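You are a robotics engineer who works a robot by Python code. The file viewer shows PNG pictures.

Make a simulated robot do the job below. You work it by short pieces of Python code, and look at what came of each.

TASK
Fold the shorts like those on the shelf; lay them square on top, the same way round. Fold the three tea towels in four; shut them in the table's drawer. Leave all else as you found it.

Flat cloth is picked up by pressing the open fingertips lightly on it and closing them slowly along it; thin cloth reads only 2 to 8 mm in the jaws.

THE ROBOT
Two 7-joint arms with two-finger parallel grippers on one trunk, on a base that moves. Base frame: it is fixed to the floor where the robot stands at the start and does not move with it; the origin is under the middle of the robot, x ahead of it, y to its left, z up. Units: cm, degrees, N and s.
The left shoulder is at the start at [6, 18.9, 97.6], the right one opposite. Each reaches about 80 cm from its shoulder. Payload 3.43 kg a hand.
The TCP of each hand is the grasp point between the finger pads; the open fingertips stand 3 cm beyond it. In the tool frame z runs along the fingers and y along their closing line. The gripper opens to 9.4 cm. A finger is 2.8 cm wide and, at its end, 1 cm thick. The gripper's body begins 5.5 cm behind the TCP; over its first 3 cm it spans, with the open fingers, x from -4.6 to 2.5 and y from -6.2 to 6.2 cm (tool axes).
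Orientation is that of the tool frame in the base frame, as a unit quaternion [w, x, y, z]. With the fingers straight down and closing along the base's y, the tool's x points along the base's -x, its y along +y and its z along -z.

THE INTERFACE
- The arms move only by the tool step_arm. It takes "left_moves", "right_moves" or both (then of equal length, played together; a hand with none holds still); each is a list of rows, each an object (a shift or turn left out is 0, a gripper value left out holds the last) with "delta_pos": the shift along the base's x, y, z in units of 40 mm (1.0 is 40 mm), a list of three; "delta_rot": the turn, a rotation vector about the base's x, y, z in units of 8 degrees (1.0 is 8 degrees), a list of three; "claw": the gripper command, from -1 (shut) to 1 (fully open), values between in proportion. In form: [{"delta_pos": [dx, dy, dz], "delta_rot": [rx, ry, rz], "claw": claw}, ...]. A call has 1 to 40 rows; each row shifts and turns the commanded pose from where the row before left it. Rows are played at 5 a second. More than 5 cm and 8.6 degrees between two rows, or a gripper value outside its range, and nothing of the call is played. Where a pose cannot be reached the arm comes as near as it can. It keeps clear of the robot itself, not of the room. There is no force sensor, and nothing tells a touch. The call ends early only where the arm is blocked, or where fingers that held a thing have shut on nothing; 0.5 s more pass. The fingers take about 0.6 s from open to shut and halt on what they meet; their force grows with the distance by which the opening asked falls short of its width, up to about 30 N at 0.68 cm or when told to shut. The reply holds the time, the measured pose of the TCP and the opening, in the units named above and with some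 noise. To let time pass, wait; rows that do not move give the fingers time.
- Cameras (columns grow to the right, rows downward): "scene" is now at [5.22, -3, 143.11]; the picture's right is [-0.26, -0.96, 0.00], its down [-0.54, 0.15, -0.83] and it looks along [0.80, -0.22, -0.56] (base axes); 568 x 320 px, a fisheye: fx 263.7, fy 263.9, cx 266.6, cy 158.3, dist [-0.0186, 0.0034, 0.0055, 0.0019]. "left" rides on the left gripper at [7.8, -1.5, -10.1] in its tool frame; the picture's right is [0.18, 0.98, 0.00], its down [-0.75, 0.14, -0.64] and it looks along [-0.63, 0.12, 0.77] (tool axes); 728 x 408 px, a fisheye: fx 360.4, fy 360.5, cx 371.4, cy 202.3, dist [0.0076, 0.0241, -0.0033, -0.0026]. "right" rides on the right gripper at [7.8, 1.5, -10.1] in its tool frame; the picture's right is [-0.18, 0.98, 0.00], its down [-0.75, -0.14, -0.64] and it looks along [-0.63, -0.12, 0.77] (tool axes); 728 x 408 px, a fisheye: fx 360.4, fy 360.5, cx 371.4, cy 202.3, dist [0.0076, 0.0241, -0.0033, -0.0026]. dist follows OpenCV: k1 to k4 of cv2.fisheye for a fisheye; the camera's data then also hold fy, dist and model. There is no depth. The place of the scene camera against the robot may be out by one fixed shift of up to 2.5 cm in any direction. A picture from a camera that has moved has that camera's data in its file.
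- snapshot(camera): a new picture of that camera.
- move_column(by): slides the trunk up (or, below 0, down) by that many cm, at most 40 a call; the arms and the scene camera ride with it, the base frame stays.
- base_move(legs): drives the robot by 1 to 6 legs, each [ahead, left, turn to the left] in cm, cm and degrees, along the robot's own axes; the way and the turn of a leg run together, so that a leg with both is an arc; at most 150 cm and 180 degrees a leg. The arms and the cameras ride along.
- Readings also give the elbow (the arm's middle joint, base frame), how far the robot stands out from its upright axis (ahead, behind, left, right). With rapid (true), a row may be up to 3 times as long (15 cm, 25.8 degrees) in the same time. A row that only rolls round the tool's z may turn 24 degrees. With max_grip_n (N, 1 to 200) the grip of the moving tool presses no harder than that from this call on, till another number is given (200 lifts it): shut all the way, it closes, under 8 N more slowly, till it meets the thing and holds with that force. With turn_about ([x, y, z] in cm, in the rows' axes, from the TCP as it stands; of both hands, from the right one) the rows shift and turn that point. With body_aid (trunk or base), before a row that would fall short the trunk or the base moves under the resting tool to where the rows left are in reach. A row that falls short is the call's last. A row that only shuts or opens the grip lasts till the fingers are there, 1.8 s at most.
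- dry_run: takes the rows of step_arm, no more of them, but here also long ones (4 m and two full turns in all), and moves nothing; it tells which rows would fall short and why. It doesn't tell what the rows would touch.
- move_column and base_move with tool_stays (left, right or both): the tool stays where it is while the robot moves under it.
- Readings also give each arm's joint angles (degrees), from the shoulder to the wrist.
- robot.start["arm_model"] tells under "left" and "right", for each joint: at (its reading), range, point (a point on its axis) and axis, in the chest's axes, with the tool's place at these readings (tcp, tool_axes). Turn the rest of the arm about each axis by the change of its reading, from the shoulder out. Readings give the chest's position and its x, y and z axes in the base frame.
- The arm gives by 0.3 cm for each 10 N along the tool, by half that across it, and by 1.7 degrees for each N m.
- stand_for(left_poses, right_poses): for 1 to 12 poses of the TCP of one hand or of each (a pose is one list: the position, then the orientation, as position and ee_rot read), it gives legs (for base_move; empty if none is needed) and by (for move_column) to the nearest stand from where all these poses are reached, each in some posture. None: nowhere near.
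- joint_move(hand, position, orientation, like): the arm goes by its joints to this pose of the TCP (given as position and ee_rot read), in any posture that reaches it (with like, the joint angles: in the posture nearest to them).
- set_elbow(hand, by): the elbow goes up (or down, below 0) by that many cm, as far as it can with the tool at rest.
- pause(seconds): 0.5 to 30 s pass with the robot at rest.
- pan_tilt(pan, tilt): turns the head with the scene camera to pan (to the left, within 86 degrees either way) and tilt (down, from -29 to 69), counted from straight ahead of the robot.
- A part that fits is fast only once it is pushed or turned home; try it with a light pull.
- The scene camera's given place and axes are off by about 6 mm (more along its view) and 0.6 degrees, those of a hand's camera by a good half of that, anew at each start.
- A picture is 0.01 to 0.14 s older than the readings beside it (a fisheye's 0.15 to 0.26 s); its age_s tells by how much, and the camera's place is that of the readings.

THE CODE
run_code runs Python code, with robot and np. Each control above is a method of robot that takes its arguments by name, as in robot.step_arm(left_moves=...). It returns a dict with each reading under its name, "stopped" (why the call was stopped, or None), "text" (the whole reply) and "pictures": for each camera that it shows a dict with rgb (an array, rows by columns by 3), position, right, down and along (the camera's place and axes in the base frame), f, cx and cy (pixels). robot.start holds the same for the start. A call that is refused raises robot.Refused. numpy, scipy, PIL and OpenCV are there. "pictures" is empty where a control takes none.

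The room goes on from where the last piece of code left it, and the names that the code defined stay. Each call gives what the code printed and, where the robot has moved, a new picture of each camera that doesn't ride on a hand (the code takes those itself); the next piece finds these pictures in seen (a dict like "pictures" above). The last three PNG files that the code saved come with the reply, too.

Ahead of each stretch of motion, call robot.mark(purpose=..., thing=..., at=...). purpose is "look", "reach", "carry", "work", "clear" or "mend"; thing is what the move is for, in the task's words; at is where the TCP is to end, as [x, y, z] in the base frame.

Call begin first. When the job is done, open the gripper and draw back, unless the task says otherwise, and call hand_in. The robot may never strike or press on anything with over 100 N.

Request:
begin()

```text
The code runs in /workdir/runs/start0.
clock: 0.0
left_position: [51.48, 20.18, 87.0]
left_ee_rot: [-0.004, 0.001, 1.0, -0.001]
left_gripper_width: 9.41
left_joint angles: [1.7, 31.5, 10.8, 83.4, 0.1, 54.7, -1.9]
left_elbow: [27.49, 19.48, 120.59]
right_position: [32.06, -14.6, 91.25]
right_ee_rot: [0.001, 0.001, 1.0, 0.0]
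right_gripper_width: 9.41
right_joint angles: [-9.4, -4.8, 14.3, 125.7, -0.1, 44.7, 9.6]
right_elbow: [10.61, -18.1, 128.51]
trunk travel left (down, up): [-54.8, 44.2]
robot x, y, heading: [-0.48, -0.2, -0.0]
stands out: [56.0, 23.0, 26.0, 26.0]
chest position: [0.15, -0.0, 97.59]
chest axes: [[1.0, 0.0, -0.0014], [0.0, 1.0, -0.0001], [0.0014, 0.0001, 1.0]]
head pan, tilt: [-15.3, 33.9]
at 0 s; pictures: scene
```

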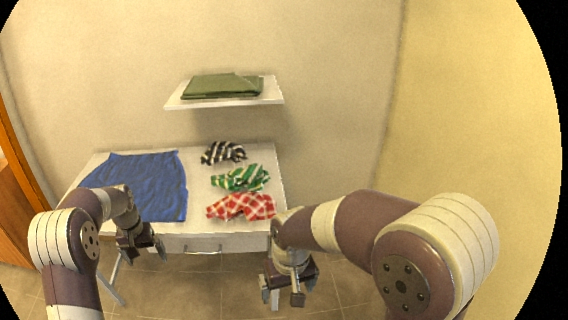

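```python
import numpy as np, cv2, json
from PIL import Image
s=robot.start
for k,v in s.items():
    if k not in('pictures','text'): print(k, v)
for k,v in s['pictures'].items():
    print(k,{a:b for a,b in v.items() if a!='rgb'})
def save(p,name,scale=2,box=None):
    im=Image.fromarray(p['rgb'] if isinstance(p,dict) else p)
    if box: im=im.crop(box)
    im=im.resize((int(im.width*scale),int(im.height*scale)),Image.LANCZOS); im.save(name)
P={}
for c in ['scene','left','right']:
    r=robot.snapshot(camera=c); P[c]=r['pictures'][c]
save(P['scene'],'scene.png',4,(0,50,340,320));save(P['left'],'left.png');save(P['right'],'right.png')
print(r.keys()); print({a:b for a,b in P['left'].items() if a!='rgb'})
```

```text
stopped None
clock 0.0
left_position [51.48, 20.18, 87.0]
left_ee_rot [-0.004, 0.001, 1.0, -0.001]
left_gripper_width 9.41
left_joint angles [1.7, 31.5, 10.8, 83.4, 0.1, 54.7, -1.9]
left_elbow [27.49, 19.48, 120.59]
right_position [32.06, -14.6, 91.25]
right_ee_rot [0.001, 0.001, 1.0, 0.0]
right_gripper_width 9.41
right_joint angles [-9.4, -4.8, 14.3, 125.7, -0.1, 44.7, 9.6]
right_elbow [10.61, -18.1, 128.51]
trunk travel left (down, up) [-54.8, 44.2]
robot x, y, heading [-0.48, -0.2, -0.0]
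stands out [56.0, 23.0, 26.0, 26.0]
chest position [0.15, -0.0, 97.59]
chest axes [[1.0, 0.0, -0.0014], [0.0, 1.0, -0.0001], [0.0014, 0.0001, 1.0]]
head pan, tilt [-15.3, 33.9]
arm_model {'left': {'at': [1.67, 31.5, 10.81, 83.36, 0.13, 54.75, -1.87], 'range': [[-129.0, 129.0], [-18.0, 155.0], [-26.0, 95.0], [2.0, 147.0], [-164.0, 164.0], [-115.0, 55.0], [-172.0, 172.0]], 'point': [[5.88, 18.87, -9.95], [5.87, 18.87, 0.05], [14.14, 19.11, 13.6], [27.37, 19.5, 23.02], [36.42, 19.76, 20.81], [51.37, 20.2, 10.1], [51.33, 20.18, 3.1]], 'axis': [[-0.0014, -0.0001, 1.0], [-0.0291, 0.9996, 0.0001], [-0.0291, 0.9996, 0.0001], [-0.0291, 0.9996, 0.0001], [-0.8128, -0.0237, 0.5821], [-0.0304, 0.9995, -0.0017], [0.006, 0.0019, 1.0]], 'slides': [False, False, False, False, False, False, False], 'tcp': [51.25, 20.16, -10.4], 'tool_axes': [[-1.0, 0.0023, 0.0059], [0.0023, 1.0, -0.0019], [-0.006, -0.0019, -1.0]]}, 'right': {'at': [-9.41, -4.84, 14.27, 125.73, -0.09, 44.66, 9.58], 'range': [[-129.0, 129.0], [-18.0, 155.0], [-26.0, 95.0], [2.0, 147.0], [-164.0, 164.0], [-115.0, 55.0], [-172.0, 172.0]], 'point': [[5.88, -18.89, -9.95], [5.87, -18.89, 0.05], [4.52, -19.12, 15.86], [10.44, -18.13, 30.97], [18.89, -16.73, 27.29], [31.71, -14.61, 14.26], [31.74, -14.61, 7.26]], 'axis': [[0.0014, 0.0001, -1.0], [-0.1636, 0.9865, -0.0001], [-0.1636, 0.9865, -0.0001], [-0.1636, 0.9865, -0.0001], [0.6967, 0.1154, -0.708], [-0.1647, 0.9863, -0.0012], [0.0048, -0.0005, -1.0]], 'slides': [False, False, False, False, False, False, False], 'tcp': [31.8, -14.62, -6.24], 'tool_axes': [[-1.0, 0.0017, -0.0048], [0.0017, 1.0, -0.0005], [0.0048, -0.0005, -1.0]]}}
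scene {'position': array([  5.22,  -3.  , 143.11]), 'right': array([-2.637e-01, -9.646e-01,  5.000e-04]), 'down': array([-0.5387,  0.1469, -0.8296]), 'along': array([ 0.8001, -0.219 , -0.5584]), 'f': 263.7, 'cx': 266.6, 'cy': 158.3, 'fy': 263.9, 'dist': array([-0.0186,  0.0034,  0.0055,  0.0019]), 'model': 'fisheye', 'age_s': 0.218}
right {'position': array([ 24.32, -13.15, 101.3 ]), 'right': array([ 1.853e-01,  9.827e-01, -5.000e-04]), 'down': array([ 0.752 , -0.1414,  0.6439]), 'along': array([ 0.6327, -0.1196, -0.7651]), 'f': 360.4, 'cx': 371.4, 'cy': 202.3, 'fy': 360.5, 'dist': array([ 0.0076,  0.0241, -0.0033, -0.0026]), 'model': 'fisheye', 'age_s': 0.205}
left {'position': array([43.81, 18.75, 97.06]), 'right': array([-1.824e-01,  9.832e-01, -6.000e-04]), 'down': array([0.7593, 0.1413, 0.6352]), 'along': array([ 0.6246,  0.1154, -0.7723]), 'f': 360.4, 'cx': 371.4, 'cy': 202.3, 'fy': 360.5, 'dist': array([ 0.0076,  0.0241, -0.0033, -0.0026]), 'model': 'fisheye', 'age_s': 0.174}
dict_keys(['stopped', 'text', 'taken', 'pictures'])
{'position': array([43.81, 18.75, 97.06]), 'right': array([-1.824e-01,  9.832e-01, -6.000e-04]), 'down': array([0.7593, 0.1413, 0.6352]), 'along': array([ 0.6246,  0.1154, -0.7723]), 'f': 360.4, 'cx': 371.4, 'cy': 202.3, 'fy': 360.5, 'dist': array([ 0.0076,  0.0241, -0.0033, -0.0026]), 'model': 'fisheye', 'age_s': 0.174}
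at 0 s; pictures: scene.png, left.png, right.png
```

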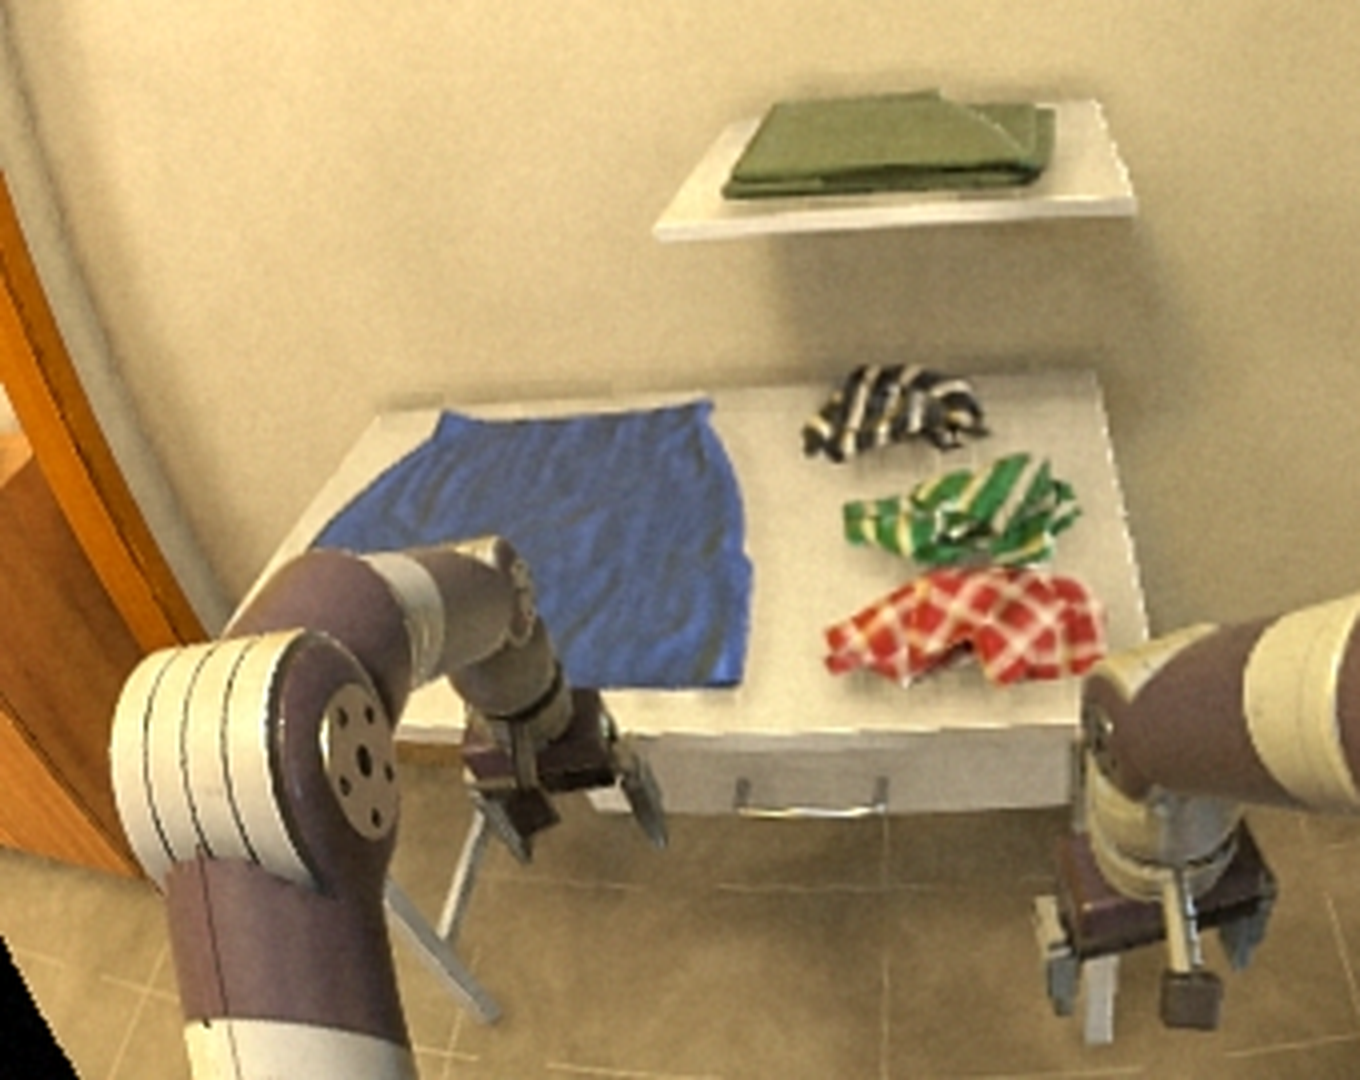

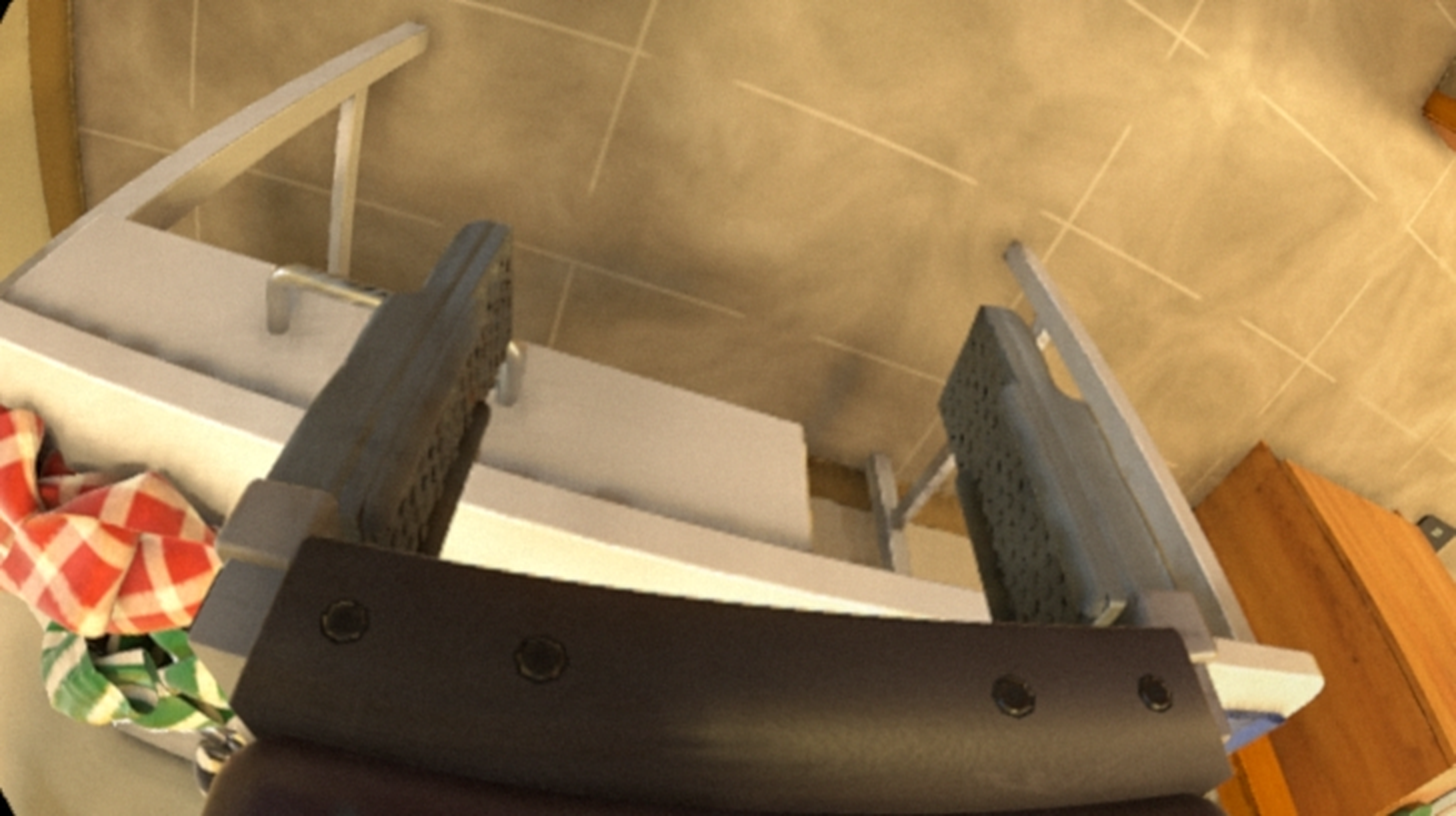

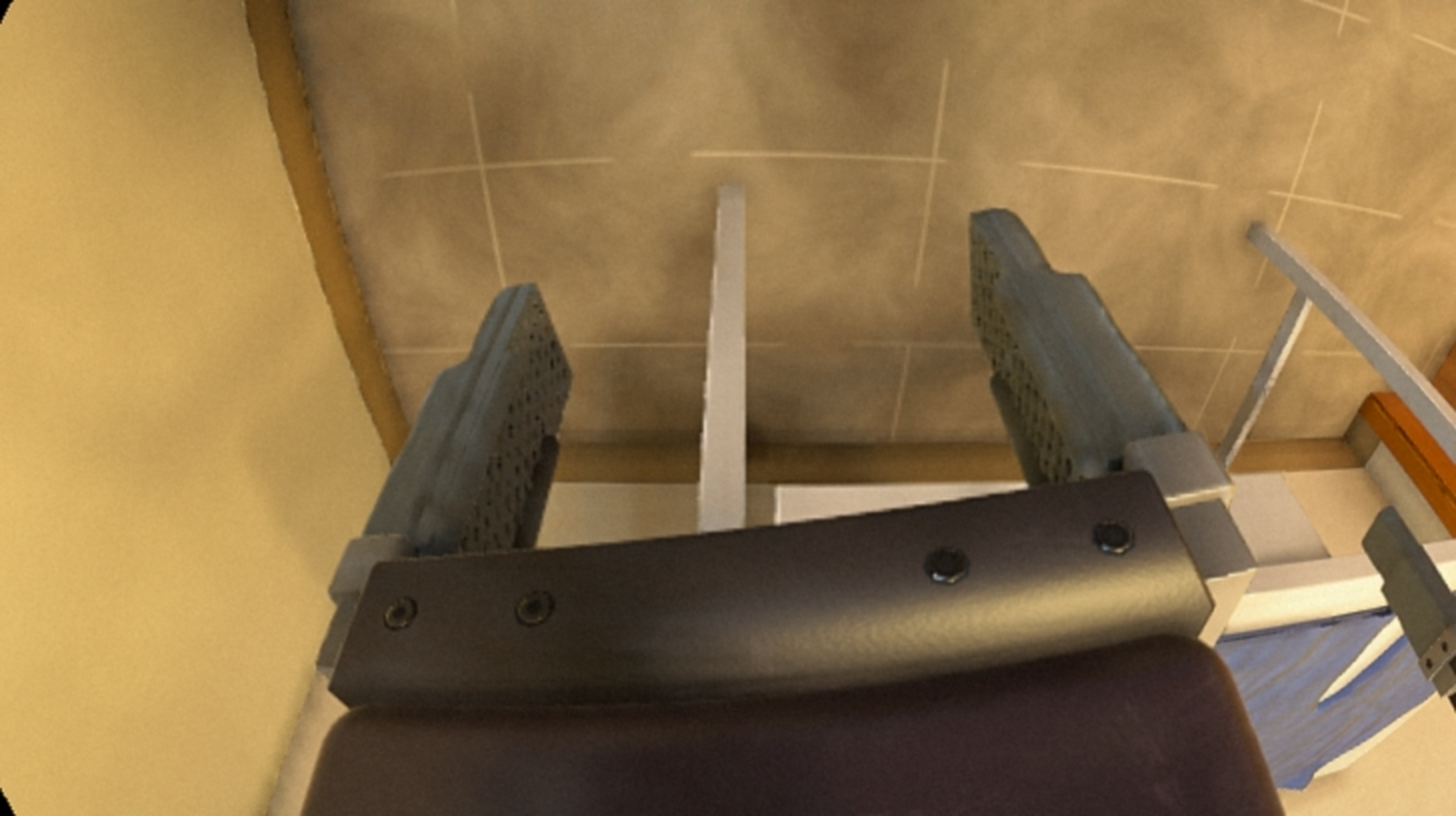

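```python
def ray(p,u,v):
    K=np.array([[p['f'],0,p['cx']],[0,p['fy'],p['cy']],[0,0,1]])
    x=(u-p['cx'])/p['f']; y=(v-p['cy'])/p['fy']; td=np.hypot(x,y); k=p['dist']; t=td
    for _ in range(20):
        f=t*(1+k[0]*t**2+k[1]*t**4+k[2]*t**6+k[3]*t**8)-td
        d=1+3*k[0]*t**2+5*k[1]*t**4+7*k[2]*t**6+9*k[3]*t**8
        t-=f/d
    s_=np.sin(t)/max(td,1e-9)
    d=p['right']*x*s_+p['down']*y*s_+p['along']*np.cos(t)
    return np.array(p['position'],float),d/np.linalg.norm(d)
def onz(p,u,v,z):
    o,d=ray(p,u,v); return o+d*(z-o[2])/d[2]
def proj(p,X):
    X=np.asarray(X,float); d=X-p['position']
    x=d@p['right'];y=d@p['down'];z=d@p['along']
    r=np.hypot(x,y); t=np.arctan2(r,z); k=p['dist']
    td=t*(1+k[0]*t**2+k[1]*t**4+k[2]*t**6+k[3]*t**8)
    r=np.maximum(r,1e-9)
    return np.stack([p['cx']+p['f']*td*x/r,p['cy']+p['fy']*td*y/r],-1)
def tri(*obs):
    A=np.zeros((3,3));b=np.zeros(3);R=[]
    for p,u,v in obs:
        o,d=ray(p,u,v);M=np.eye(3)-np.outer(d,d);A+=M;b+=M@o;R.append((o,M))
    X=np.linalg.solve(A,b)
    return X.round(2),[round(float(np.linalg.norm(M@(X-o))),2) for o,M in R]
def ortho(p,z,xr,yr,res=10,grid=5,name=None):
    # top view: up = +x, left = +y
    xs=np.arange(xr[1],xr[0],-1/res); ys=np.arange(yr[1],yr[0],-1/res)
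    Y,X=np.meshgrid(ys,xs); W=np.stack([X,Y,np.full_like(X,z)],-1)
    uv=proj(p,W).astype(np.float32)
    im=cv2.remap(p['rgb'],uv[...,0],uv[...,1],cv2.INTER_CUBIC)
    raw=im.copy()
    if grid:
        ov=im.copy()
        for x in range(int(np.ceil(xr[0]/grid))*grid,int(xr[1])+1,grid):
            r=int((xr[1]-x)*res); cv2.line(ov,(0,r),(im.shape[1],r),(0,0,0),1)
        for y in range(int(np.ceil(yr[0]/grid))*grid,int(yr[1])+1,grid):
            c=int((yr[1]-y)*res); cv2.line(ov,(c,0),(c,im.shape[0]),(0,0,0),1)
        im=cv2.addWeighted(im,.75,ov,.25,0)
        for x in range(int(np.ceil(xr[0]/grid))*grid,int(xr[1])+1,grid):
            r=int((xr[1]-x)*res); cv2.putText(im,str(x),(2,r+4),0,.45,(255,0,255),1,cv2.LINE_AA)
        for y in range(int(np.ceil(yr[0]/grid))*grid,int(yr[1])+1,grid):
            c=int((yr[1]-y)*res); cv2.putText(im,str(y),(c-10,12),0,.45,(255,0,255),1,cv2.LINE_AA)
    if name: Image.fromarray(im).save(name)
    return im
S,L,R_=P['scene'],P['left'],P['right']
def sc(u,v): return (S,u/4-.5+.125,v/4+50-.5+.125)
def lf(u,v): return (L,u/2-.25,v/2-.25)
def rt(u,v): return (R_,u/2-.25,v/2-.25)
print('handle left root',tri(sc(744,782),lf(508,400)))
print('handle right root',tri(sc(882,780),lf(278,330)))
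print('handle right corner',tri(sc(880,808),lf(280,272)))
print('drawer bottom left',tri(sc(598,810),lf(803,424)))
print('right foot',tri(sc(1098,1042),lf(420,28),rt(731,187)))
print('left foot',tri(sc(492,1020),lf(1012,245),rt(1255,230)))
print('notch red',tri(sc(908,685),lf(155,472)))
ortho(S,75,(40,130),(-40,80),res=10,name='o.png')
```

```text
handle left root (array([67.95, 10.66, 67.94]), [1.05, 1.05])
handle right root (array([64.9 , -2.08, 68.78]), [0.96, 0.96])
handle right corner (array([61.82, -1.51, 68.39]), [0.71, 0.71])
drawer bottom left (array([75.02, 28.71, 57.88]), [1.13, 1.13])
right foot (array([ 65.13, -23.29,  -2.39]), [1.67, 0.2, 1.49])
left foot (array([81.34, 66.53,  2.48]), [2.26, 0.77, 1.63])
notch red (array([67.61, -5.64, 77.6 ]), [0.95, 0.95])
at 0 s; pictures: o.png
```

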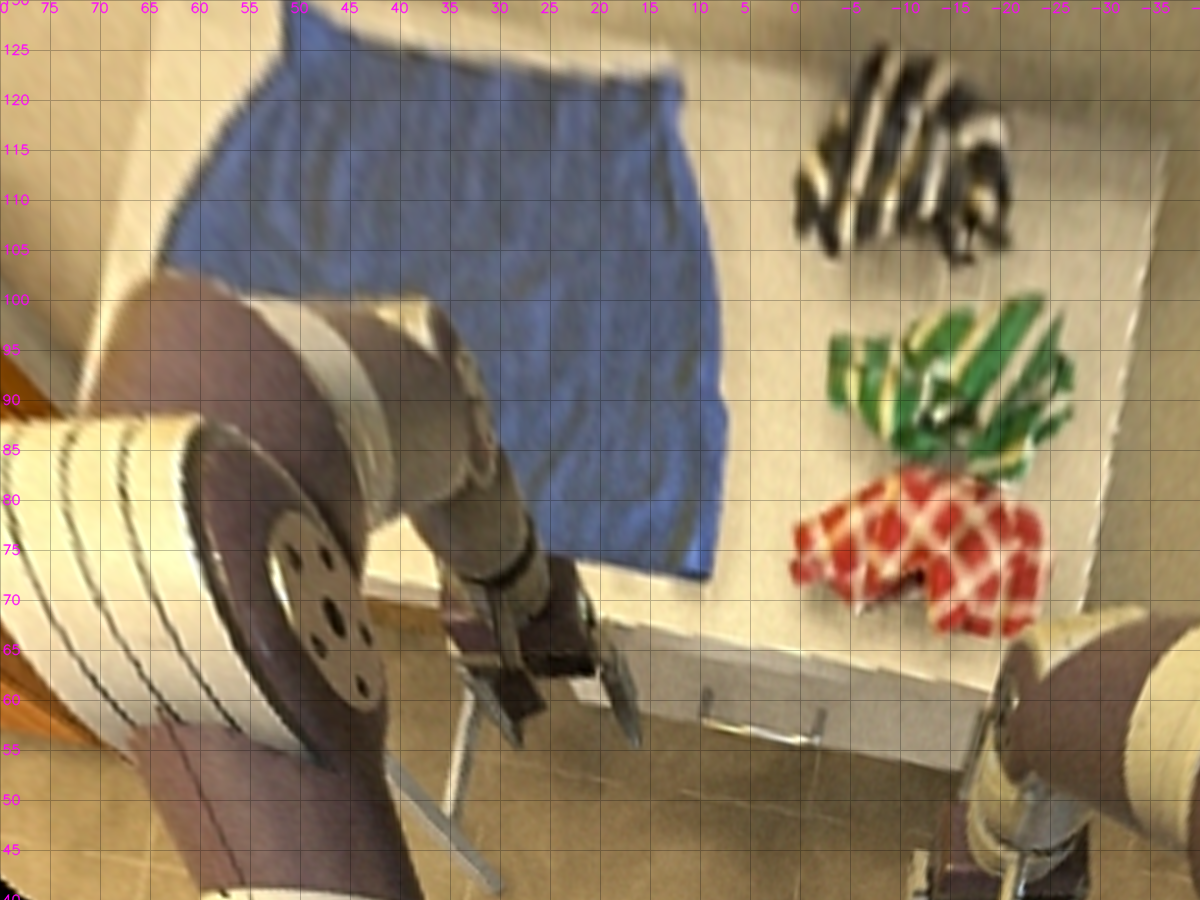

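```python
from scipy.spatial.transform import Rotation as Rot
def q2R(q): return Rot.from_quat([q[1],q[2],q[3],q[0]])
def R2q(R):
    q=R.as_quat(); return [q[3],q[0],q[1],q[2]]
def snap(c,n=6):
    ims=[]
    for i in range(n):
        p=robot.snapshot(camera=c)['pictures'][c]; ims.append(p['rgb'].astype(float))
    p=dict(p); p['rgb']=np.mean(ims,0).round().astype(np.uint8); return p
ST=dict(robot.start)
def fingers(st,h):
    p=np.array(st[h+'_position']);R=q2R(st[h+'_ee_rot']);w=st[h+'_gripper_width']/2
    out=[]
    for sg in(-1,1):
        out.append([p+R.apply([a,sg*(w+b),3]) for a,b in[(-1.4,0),(1.4,0),(1.4,1),(-1.4,1)]])
    return np.array(out)
def over(p,polys,box,scale,name):
    im=np.array(Image.fromarray(p['rgb']).crop(box).resize(((box[2]-box[0])*scale,(box[3]-box[1])*scale),Image.BICUBIC))
    for pl in polys:
        uv=(proj(p,pl)+.5-np.array(box[:2]))*scale
        cv2.polylines(im,[uv.round().astype(np.int32)],True,(255,0,255),1,cv2.LINE_AA)
    Image.fromarray(im).save(name)
S=snap('scene',10)
over(S,list(fingers(ST,'left'))+list(fingers(ST,'right')),(100,200,340,320),6,'a.png')
save(S,'b.png',10,(155,60,295,120))
over(L,list(fingers(ST,'left')),(150,50,650,350),2,'c.png')
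print(robot.snapshot(camera='scene')['text'])
```

```text
taken
at 0 s; pictures: a.png, b.png, c.png
```

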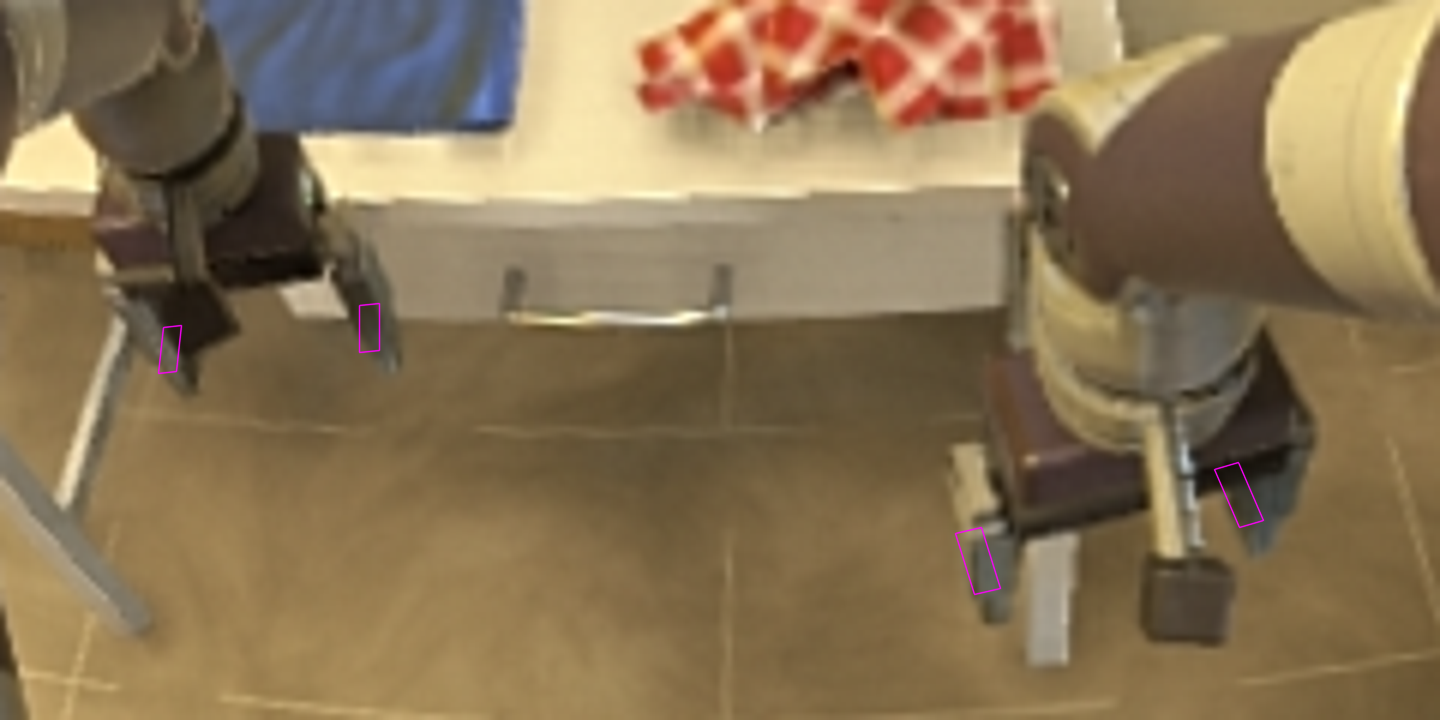

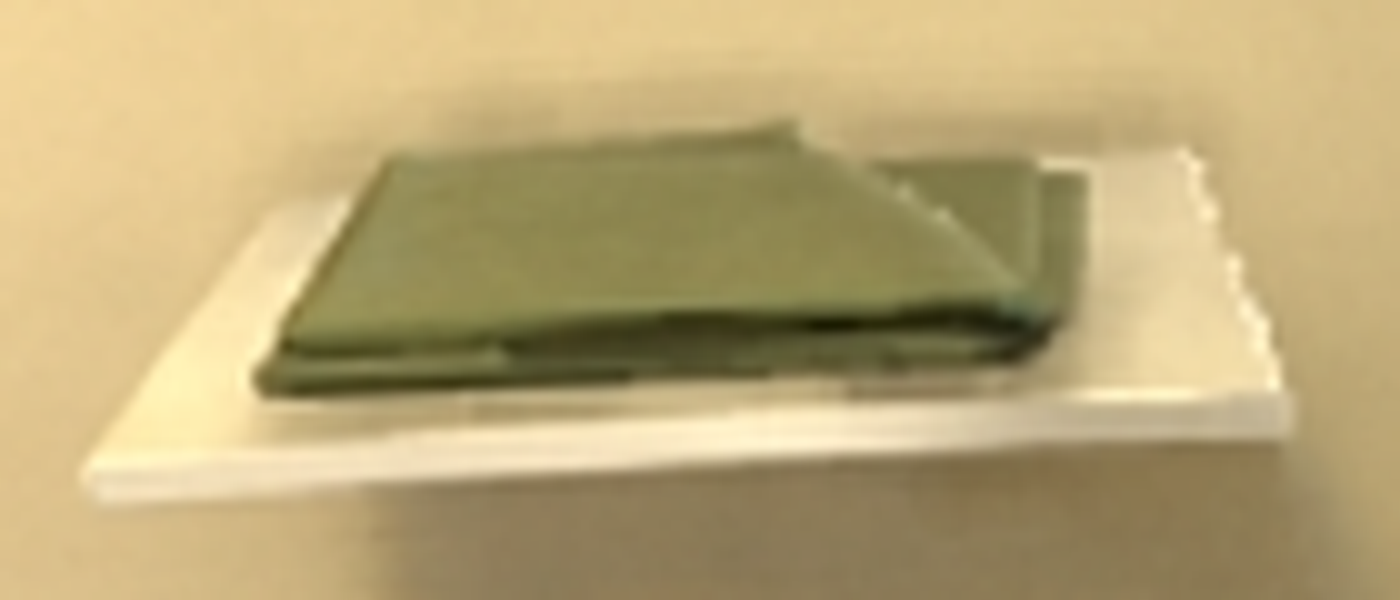

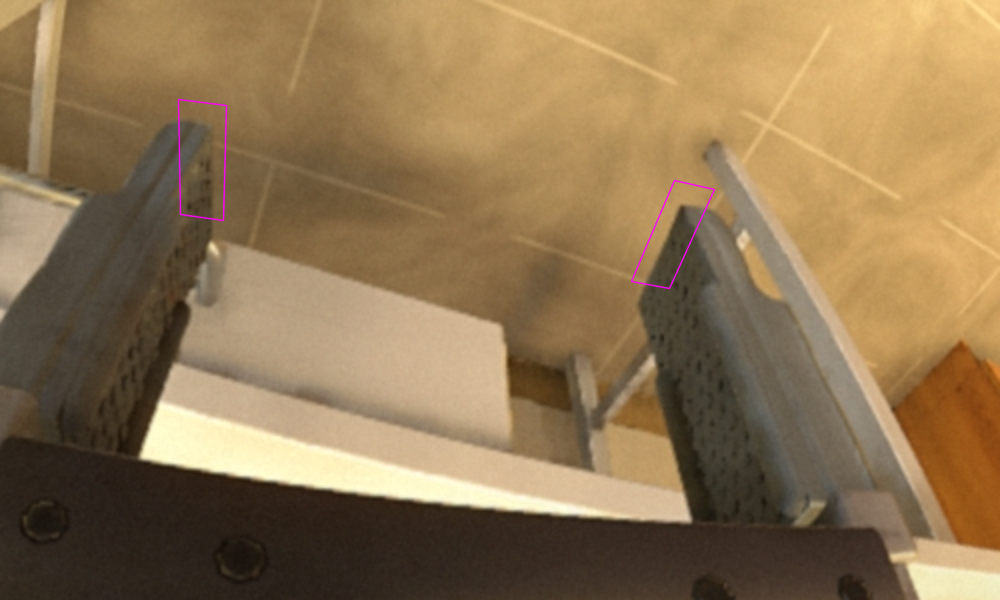

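```python
def tool_pt(p,st,h,u,v,y):
    o,d=ray(p,u,v);R=q2R(st[h+'_ee_rot']);t=np.array(st[h+'_position'])
    o=R.inv().apply(o-t);d=R.inv().apply(d);return (o+d*(y-o[1])/d[1]).round(2)
for (u,v,y) in[(683,207,4.7),(640,302,4.7),(207,128,-4.7),(212,235,-4.7)]:
    print(tool_pt(L,ST,'left',u/2+150-.25,v/2+50-.25,y))
for (u,v,y) in[(535,285,-4.7),(573,378,-4.7),(970,212,4.7),(972,320,4.7)]:
    print(tool_pt(R_,ST,'right',u/2-.25,v/2-.25,y))
# camera shift from fingertips + shared points
from scipy.optimize import least_squares
def tp(h,a,y,z): return np.array(ST[h+'_position'])+q2R(ST[h+'_ee_rot']).apply([a,y,z])
known=[(tp('left',1.3,5.1,2.3),(100+190/6-.5,200+392/6-.5)),(tp('left',1.3,-5.1,2.3),(100+393/6-.5,200+372/6-.5)),(tp('right',1.3,5.1,2.3),(100+995/6-.5,200+622/6-.5)),(tp('right',1.3,-5.1,2.3),(100+1262/6-.5,200+552/6-.5))]
shared=[[(100+515/6-.5,200+275/6-.5),lf(508,398)],[(100+720/6-.5,200+272/6-.5),lf(278,328)],[(100+720/6-.5,200+312/6-.5),lf(280,272)],[(100+298/6-.5,200+317/6-.5),lf(803,424)],[(100+1048/6-.5,200+664/6-.5),lf(420,24),rt(731,185)],[(100+140/6-.5,200+634/6-.5),lf(1012,241),rt(1253,226)]]
def adj(p,x):
    q=dict(p);q['position']=p['position']+x[:3];Rr=Rot.from_rotvec(np.radians(x[3:6]))
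    for k in('right','down','along'):q[k]=Rr.apply(p[k])
    return q
def res(x):
    q=adj(S,x);r=[]
    for X,uv in known:r+=list((proj(q,X)-uv)/1.2)
    for i,o in enumerate(shared):
        X=x[6+3*i:9+3*i]
        r+=list((proj(q,X)-o[0])/1)
        for p,u,v in o[1:]: r+=list((proj(p,X)-(u,v))/3)
        if i>=4:r.append(X[2]/.5)
    r+=list(x[:3]/1.5)+list(x[3:6]/.5)
    return r
x0=np.r_[np.zeros(6),np.concatenate([tri((S,*o[0]),*o[1:])[0] for o in shared])]
so=least_squares(res,x0);print(so.x[:6].round(2),so.x[6:].reshape(-1,3).round(1),np.round(so.fun,1))
S2=adj(S,so.x)
for z in(74,75,76,77):
    a=onz(S2,100+20/6,200+186/6,z);b=onz(S2,100+1010/6,200+184/6,z)
    c=onz(L,0,150,z);d=onz(L,232,250,z);e=onz(L,490,309,z);f=onz(L,660,342,z)
    print(z,[w[:2].round(1) for w in(a,b,c,d,e,f)])
```

```text
[1.3  4.7  2.05]
[-1.3  4.7  2.1]
[ 1.53 -4.7   1.65]
[-1.17 -4.7   2.04]
[ 0.68 -4.7   3.77]
[-2.07 -4.7   3.81]
[1.44 4.7  2.39]
[-1.06  4.7   2.32]
[ 0.35  0.16  1.72  0.07 -0.38  0.32] [[ 67.4  11.1  70. ]
 [ 64.8  -1.3  70.4]
 [ 61.8  -0.8  70. ]
 [ 72.1  27.8  62.9]
 [ 64.7 -22.7  -0. ]
 [ 82.4  68.4  -0. ]] [-0.4  0.4 -1.2  0.4  1.2 -0.8 -0.3 -0.3 -0.  -0.   0.  -0.   0.   0.2
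 -0.   0.2  0.1  0.8 -0.2  0.7 -0.1 -0.3  0.  -0.3 -0.1 -0.1 -0.4  0.5
  0.  -0.8 -0.   0.4 -0.7  0.2  0.1  0.3 -1.2 -0.   0.2  0.1  1.1  0.1
 -0.8  0.6]
74 [array([75.8, 44.4]), array([ 64.2, -19. ]), array([ 62.6, -18.6]), array([71. ,  9.7]), array([76.1, 39.1]), array([86.8, 83.8])]
75 [array([74.8, 43.7]), array([ 63.4, -18.8]), array([ 61.8, -17. ]), array([69.8, 10.1]), array([74.7, 38.3]), array([84.9, 81. ])]
76 [array([73.9, 43.1]), array([ 62.6, -18.5]), array([ 61. , -15.3]), array([68.6, 10.5]), array([73.3, 37.4]), array([83.1, 78.2])]
77 [array([72.9, 42.4]), array([ 61.8, -18.3]), array([ 60.2, -13.7]), array([67.5, 10.9]), array([71.9, 36.5]), array([81.2, 75.3])]
at 0 s; pictures: none, as the robot has not moved
```

```python
TH=np.radians(-10.3)
def setframe(th):
    global TH,RT
    TH=th;RT=Rot.from_rotvec([0,0,TH])
setframe(TH)
def T(X): return RT.inv().apply(X)   # base->table
def B(X): return RT.apply(X)
CAMX=so.x[:6].copy()
def tcam(p):
    q=dict(p)
    for k in('position','right','down','along'):q[k]=T(p[k])
    return q
St=tcam(S2)
for n,(u,v) in dict(back_r=(1097,371),back_l=(380,413),front=(700,732),right=(1140,600),left=(260,575)).items():
    print(n,onz(St,u/4-.4,v/4+50-.4,75.5).round(1))
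for z in(108,110,112,114,116):
    print(z,[onz(St,155+u/10-.5,60+v/10-.5,z).round(1)[:2] for u,v in[(82,470),(1288,392),(1195,150),(268,205)]])
ortho(St,75.5,(50,130),(-25,95),res=10,name='o.png');
```

```text
back_r [124.7 -15.1  75.5]
back_l [124.3  89.7  75.5]
front [65.7 26.  75.5]
right [ 80.6 -14.7  75.5]
left [87.7 90.4 75.5]
108 [array([101.9,  32. ]), array([102.9, -16.2]), array([139.2, -16.5]), array([138.6,  32.1])]
110 [array([96.7, 30.1]), array([ 97.7, -15.5]), array([132. , -15.7]), array([131.4,  30.3])]
112 [array([91.5, 28.3]), array([ 92.4, -14.7]), array([124.8, -14.9]), array([124.2,  28.5])]
114 [array([86.3, 26.5]), array([ 87.1, -13.9]), array([117.5, -14.1]), array([117. ,  26.6])]
116 [array([81.1, 24.6]), array([ 81.9, -13.1]), array([110.3, -13.3]), array([109.8,  24.8])]
at 0 s; pictures: o.png
```

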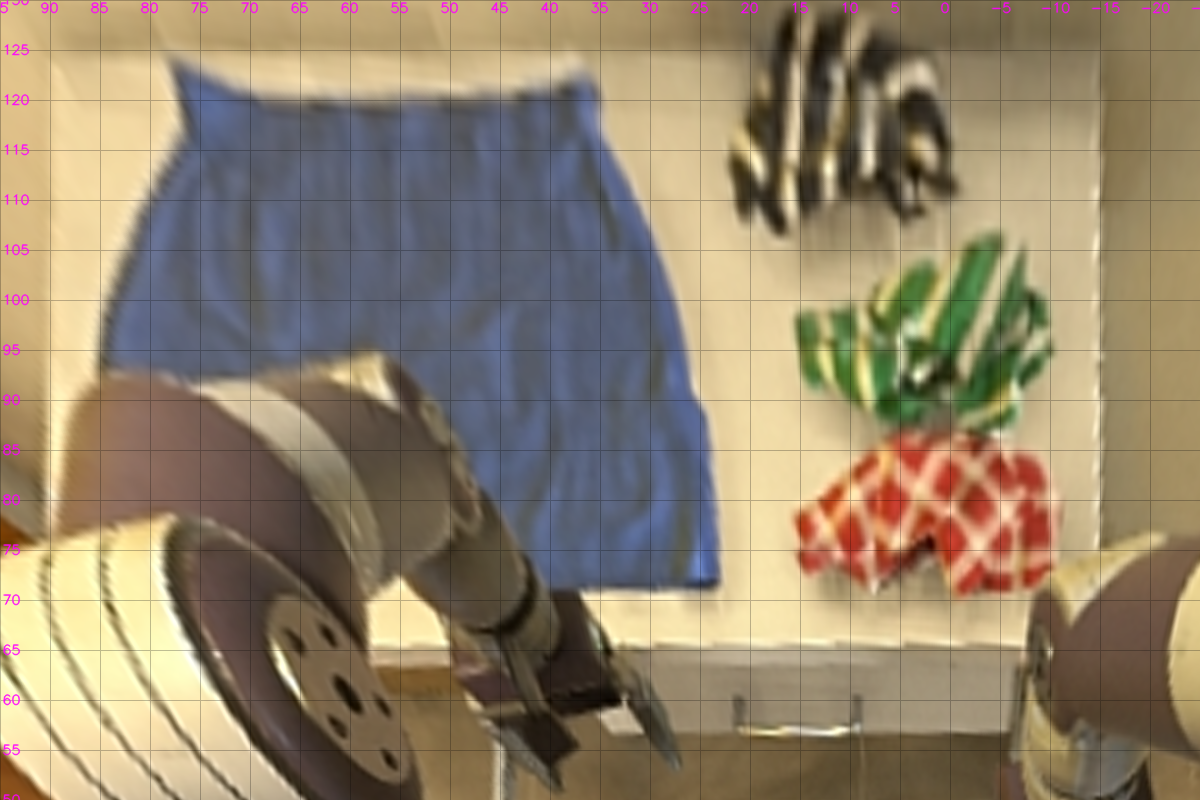

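```python
print('cabinet corner',T(onz(L,1262/2,443/2,0)).round(0),T(onz(L,1195/2,505/2,0)).round(0), T(onz(S2,140/4,880/4+50,0)).round(0))
def upd(r):
    global ST
    for k,v in r.items():
        if k not in('pictures',): ST[k]=v
    return r
def base_to(u,v,hd=0,**kw):
    x,y,h=ST['robot x, y, heading'];g=B([u,v,0])
    d=Rot.from_rotvec([0,0,-np.radians(h)]).apply([g[0]-x,g[1]-y,0]);dt=np.degrees(TH)+hd-h
    # a leg with a turn is an arc: solve for the body-frame way
    a=np.radians(dt)
    if abs(a)>1e-4:
        M=np.array([[np.sin(a),-(1-np.cos(a))],[1-np.cos(a),np.sin(a)]])/a;w=np.linalg.solve(M,d[:2])
    else:w=d[:2]
    r=upd(robot.base_move(legs=[[float(w[0]),float(w[1]),float(dt)]],**kw))
    x,y,h=ST['robot x, y, heading'];print('base',T([x,y,0]).round(1),round(h-np.degrees(TH),1),r['stopped']);return r
robot.mark(purpose='look',thing='the shorts on the table and those on the shelf',at=[float(a) for a in B([88,65,119])])
r=upd(robot.move_column(by=32));print(r['stopped'])
r=base_to(36,45)
r=upd(robot.pan_tilt(pan=-8,tilt=52))
print(r['text'])
```

```text
cabinet corner [ 84. 166.   0.] [105. 163.   0.] [ 83. 172.   0.]
None
base [36.8 44.7  0. ] 0.7 None
clock: 9.5
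left_position: [98.37, 48.5, 118.97]
left_ee_rot: [-0.005, 0.086, 0.996, 0.0]
left_gripper_width: 9.41
left_joint angles: [1.7, 31.9, 10.1, 83.7, 0.1, 54.8, -1.9]
left_elbow: [74.61, 51.91, 152.61]
right_position: [73.26, 17.57, 123.21]
right_ee_rot: [0.0, 0.086, 0.996, 0.0]
right_gripper_width: 9.41
right_joint angles: [-9.4, -4.8, 14.3, 125.7, -0.1, 44.7, 9.6]
right_elbow: [51.5, 17.82, 160.49]
trunk travel left (down, up): [-86.8, 12.2]
robot x, y, heading: [44.17, 37.43, -9.6]
stands out: [56.0, 24.0, 26.0, 26.0]
chest position: [44.32, 37.42, 129.56]
chest axes: [[0.9854, -0.1704, -0.0015], [0.1704, 0.9854, -0.0001], [0.0015, -0.0001, 1.0]]
head pan, tilt: [-8.1, 52.0]
at 9 s; pictures: scene
```

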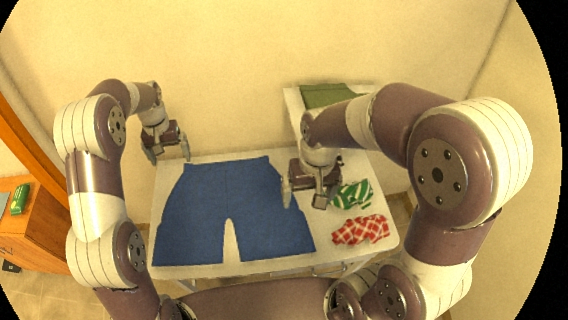

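```python
S0raw=S
def camR(p): return np.stack([p['right'],p['down'],p['along']],1)
CAM_SHIFT=CAMX[:3].copy(); CAM_ROT=camR(S0raw).T@CAMX[3:6]
def fix(p,st=None,shift=None,rot=None):
    st=st or ST; shift=CAM_SHIFT if shift is None else shift; rot=CAM_ROT if rot is None else rot
    C=np.array(st['chest axes']).T
    return adj(p,np.r_[C@shift,camR(p)@rot])
HIST=[]
def look(c='scene',n=6):
    p=snap(c,n);p['st']=dict(ST);p['cam']=c;HIST.append(p)
    return tcam(fix(p)) if c=='scene' else tcam(p)
S1=look();R1=look('right');L1=look('left')
ortho(S1,75.8,(60,130),(-20,95),res=11,name='o.png');save(R1,'r.png');save(L1,'l.png')
```

```text
at 9 s; pictures: o.png, r.png, l.png
```

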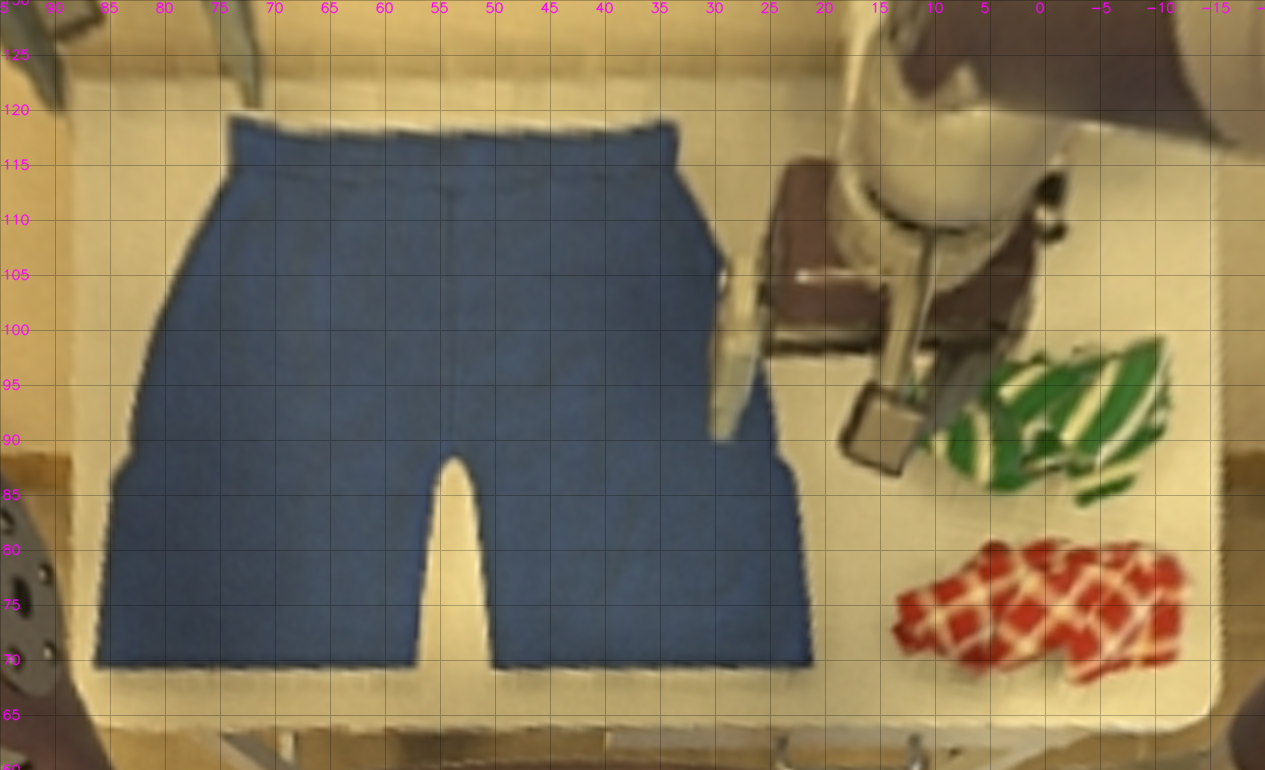

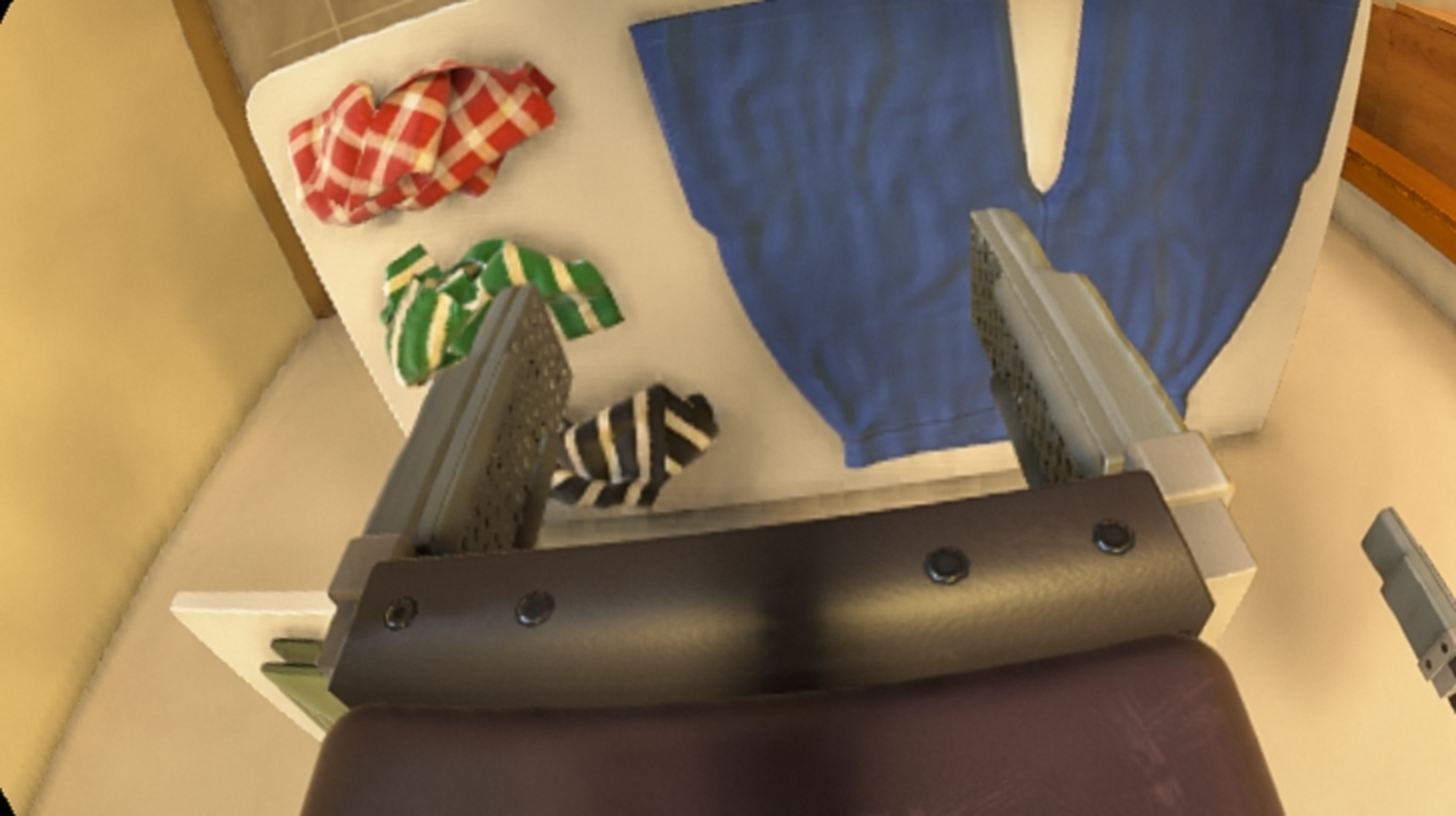

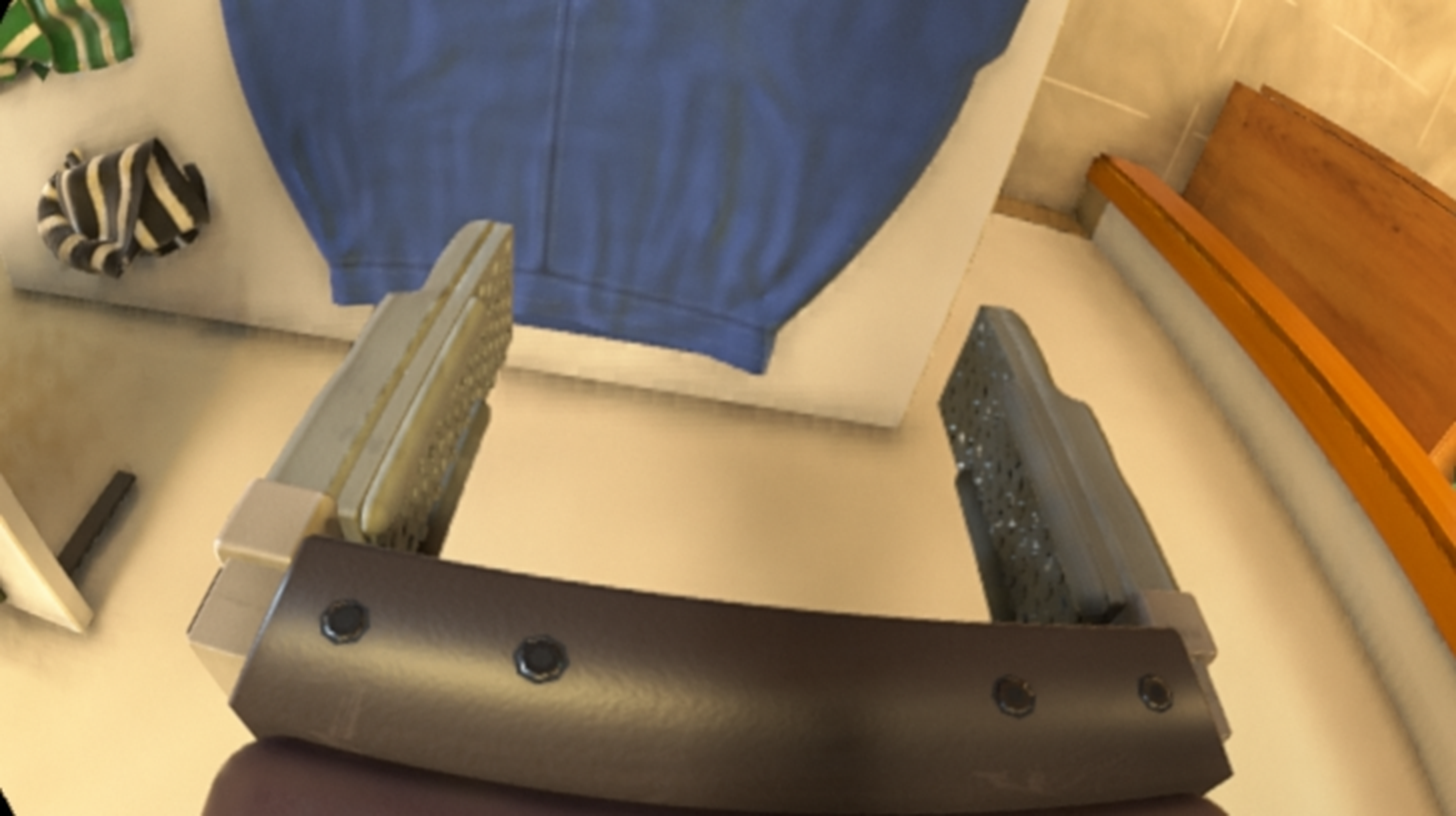

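```python
from scipy.spatial.transform import Slerp
R0=q2R([0,0,1,0])
def ori(yaw=0,tilt=0,roll=0,spin=0):
    # table frame. tilt: fingers lean to point forward (along yaw); roll: about the forward axis; spin: about the fingers
    return Rot.from_euler('z',yaw,degrees=True)*Rot.from_euler('x',roll,degrees=True)*Rot.from_euler('y',-tilt,degrees=True)*R0*Rot.from_euler('z',spin,degrees=True)
def pose(h): return T(np.array(ST[h+'_position'],float)),RT.inv()*q2R(ST[h+'_ee_rot'])
def claw(w): return float(np.clip(w/9.4*2-1,-1,1))
CMD={}
def sync(h=None):
    for k in([h] if h else['left','right']): CMD[k]=pose(k)
sync()
GRIP={'left':9.4,'right':9.4}
def build(h,wps,ns):
    # wps: list of (pos,Rot or None,width or None); ns rows for each leg -> absolute samples
    p,R=CMD[h];g=GRIP[h];out=[]
    for w,n in zip(wps,ns):
        p1=p if w[0] is None else np.array(w[0],float);R1=R if len(w)<2 or w[1] is None else w[1];g1=g if len(w)<3 or w[2] is None else w[2]
        rv=(R1*R.inv()).as_rotvec()
        for i in range(1,n+1):
            t=i/n;out.append((p+(p1-p)*t,Rot.from_rotvec(rv*t)*R,g+(g1-g)*t))
        p,R,g=p1,R1,g1
    return out
def counts(h,wps,v,w):
    p,R=CMD[h];ns=[]
    for k in wps:
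        p1=p if k[0] is None else np.array(k[0],float);R1=R if len(k)<2 or k[1] is None else k[1]
        vv=k[3] if len(k)>3 and k[3] else v
        n=max(1,int(np.ceil(np.linalg.norm(p1-p)/vv-1e-6)),int(np.ceil(np.degrees((R1*R.inv()).magnitude())/w-1e-6)))
        if len(k)>4:n=max(n,k[4])
        ns.append(n);p,R=p1,R1
    return ns
def torows(h,sm,start=None):
    p,R=start or CMD[h];rows=[]
    for p1,R1,g in sm:
        rows.append(dict(delta_pos=[float(a) for a in B(p1-p)/4],delta_rot=[float(a) for a in np.degrees(B((R1*R.inv()).as_rotvec()))/8],claw=claw(g)));p,R=p1,R1
    return rows
def report(hs=('left','right')):
    for h in hs:
        p,R=pose(h);e=np.degrees((R*CMD[h][1].inv()).magnitude())
        print(h,p.round(2),'off',(p-CMD[h][0]).round(2),round(e,1),'w',ST[h+'_gripper_width'],'q',ST[h+'_joint angles'])
def play(sm,dry=False,quiet=False,**kw):
    n=len(next(iter(sm.values())));rows={h:torows(h,sm[h]) for h in sm}
    if dry:
        k=int(np.ceil(n/40));idx=list(range(n-1,-1,-k))[::-1]
        r=robot.dry_run(**{h+'_moves':torows(h,[sm[h][i] for i in idx]) for h in sm});print('dry',n,r['text']);return r
    k=int(np.ceil(n/40));sz=int(np.ceil(n/k))
    for i in range(0,n,sz):
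        r=upd(robot.step_arm(**{h+'_moves':rows[h][i:i+sz] for h in sm},**kw))
        j=min(i+sz,n)-1
        for h in sm: CMD[h]=(sm[h][j][0],sm[h][j][1]);GRIP[h]=sm[h][j][2]
        if r['stopped']:
            print('STOPPED',r['stopped']);print(r['text']);report(sm.keys())
            for h in sm:sync(h)
            raise RuntimeError('stopped')
    if not quiet:report(sm.keys())
    return r
def samples(left=None,right=None,v=4.0,w=8.0):
    W={h:x for h,x in(('left',left),('right',right)) if x}
    ns=np.max([counts(h,W[h],v,w) for h in W],0)
    return {h:build(h,W[h],ns) for h in W}
def go(left=None,right=None,v=4.0,w=8.0,dry=False,**kw):
    return play(samples(left,right,v,w),dry=dry,**kw)
def mark(purpose,thing,at): robot.mark(purpose=purpose,thing=thing,at=[round(float(a),1) for a in B(np.array(at,float))])
report()
go(right=[([88,13,132],ori(0,12))],dry=True);
```

```text
left [ 88.11  65.31 118.97] off [0. 0. 0.] 0.0 w 9.41 q [1.7, 31.9, 10.1, 83.7, 0.1, 54.8, -1.9]
right [ 68.94  30.39 123.21] off [0. 0. 0.] 0.0 w 9.41 q [-9.4, -4.8, 14.3, 125.7, -0.1, 44.7, 9.6]
dry 7 right hand would fall short: row 6, 7 (row 6: joint 6 at its end (1 is at the shoulder); short by 1.4 cm and 1.0 degrees; the last pose is in reach with the trunk moved by 5.0 cm; with body_aid the robot looks for a place from which the rows are in reach)
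at 9 s; pictures: scene
```

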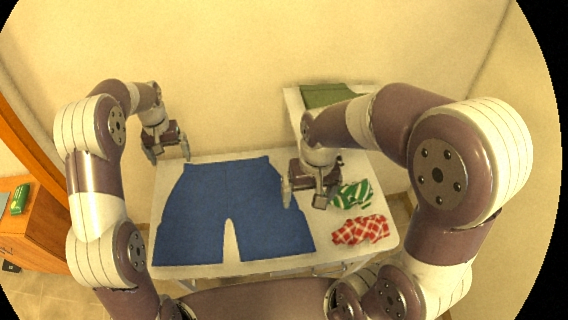

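```python
wp=[([93,13,129],ori(0,26))]
r=go(right=wp,dry=True)
if 'short' not in r['text']:
    mark('look','the folded shorts on the shelf',wp[0][0]);go(right=wp)
    R2=look('right');S2_=look();save(R2,'r.png');ortho(R2,114,(85,128),(-20,32),res=20,name='o.png')
```

```text
dry 8 every row is in reach
right [ 92.92  12.91 128.99] off [-0.08 -0.09 -0.01] 0.2 w 9.41 q [18.0, 22.4, 7.4, 86.2, 11.9, 39.6, -24.9]
at 12 s; pictures: scene, r.png, o.png
```

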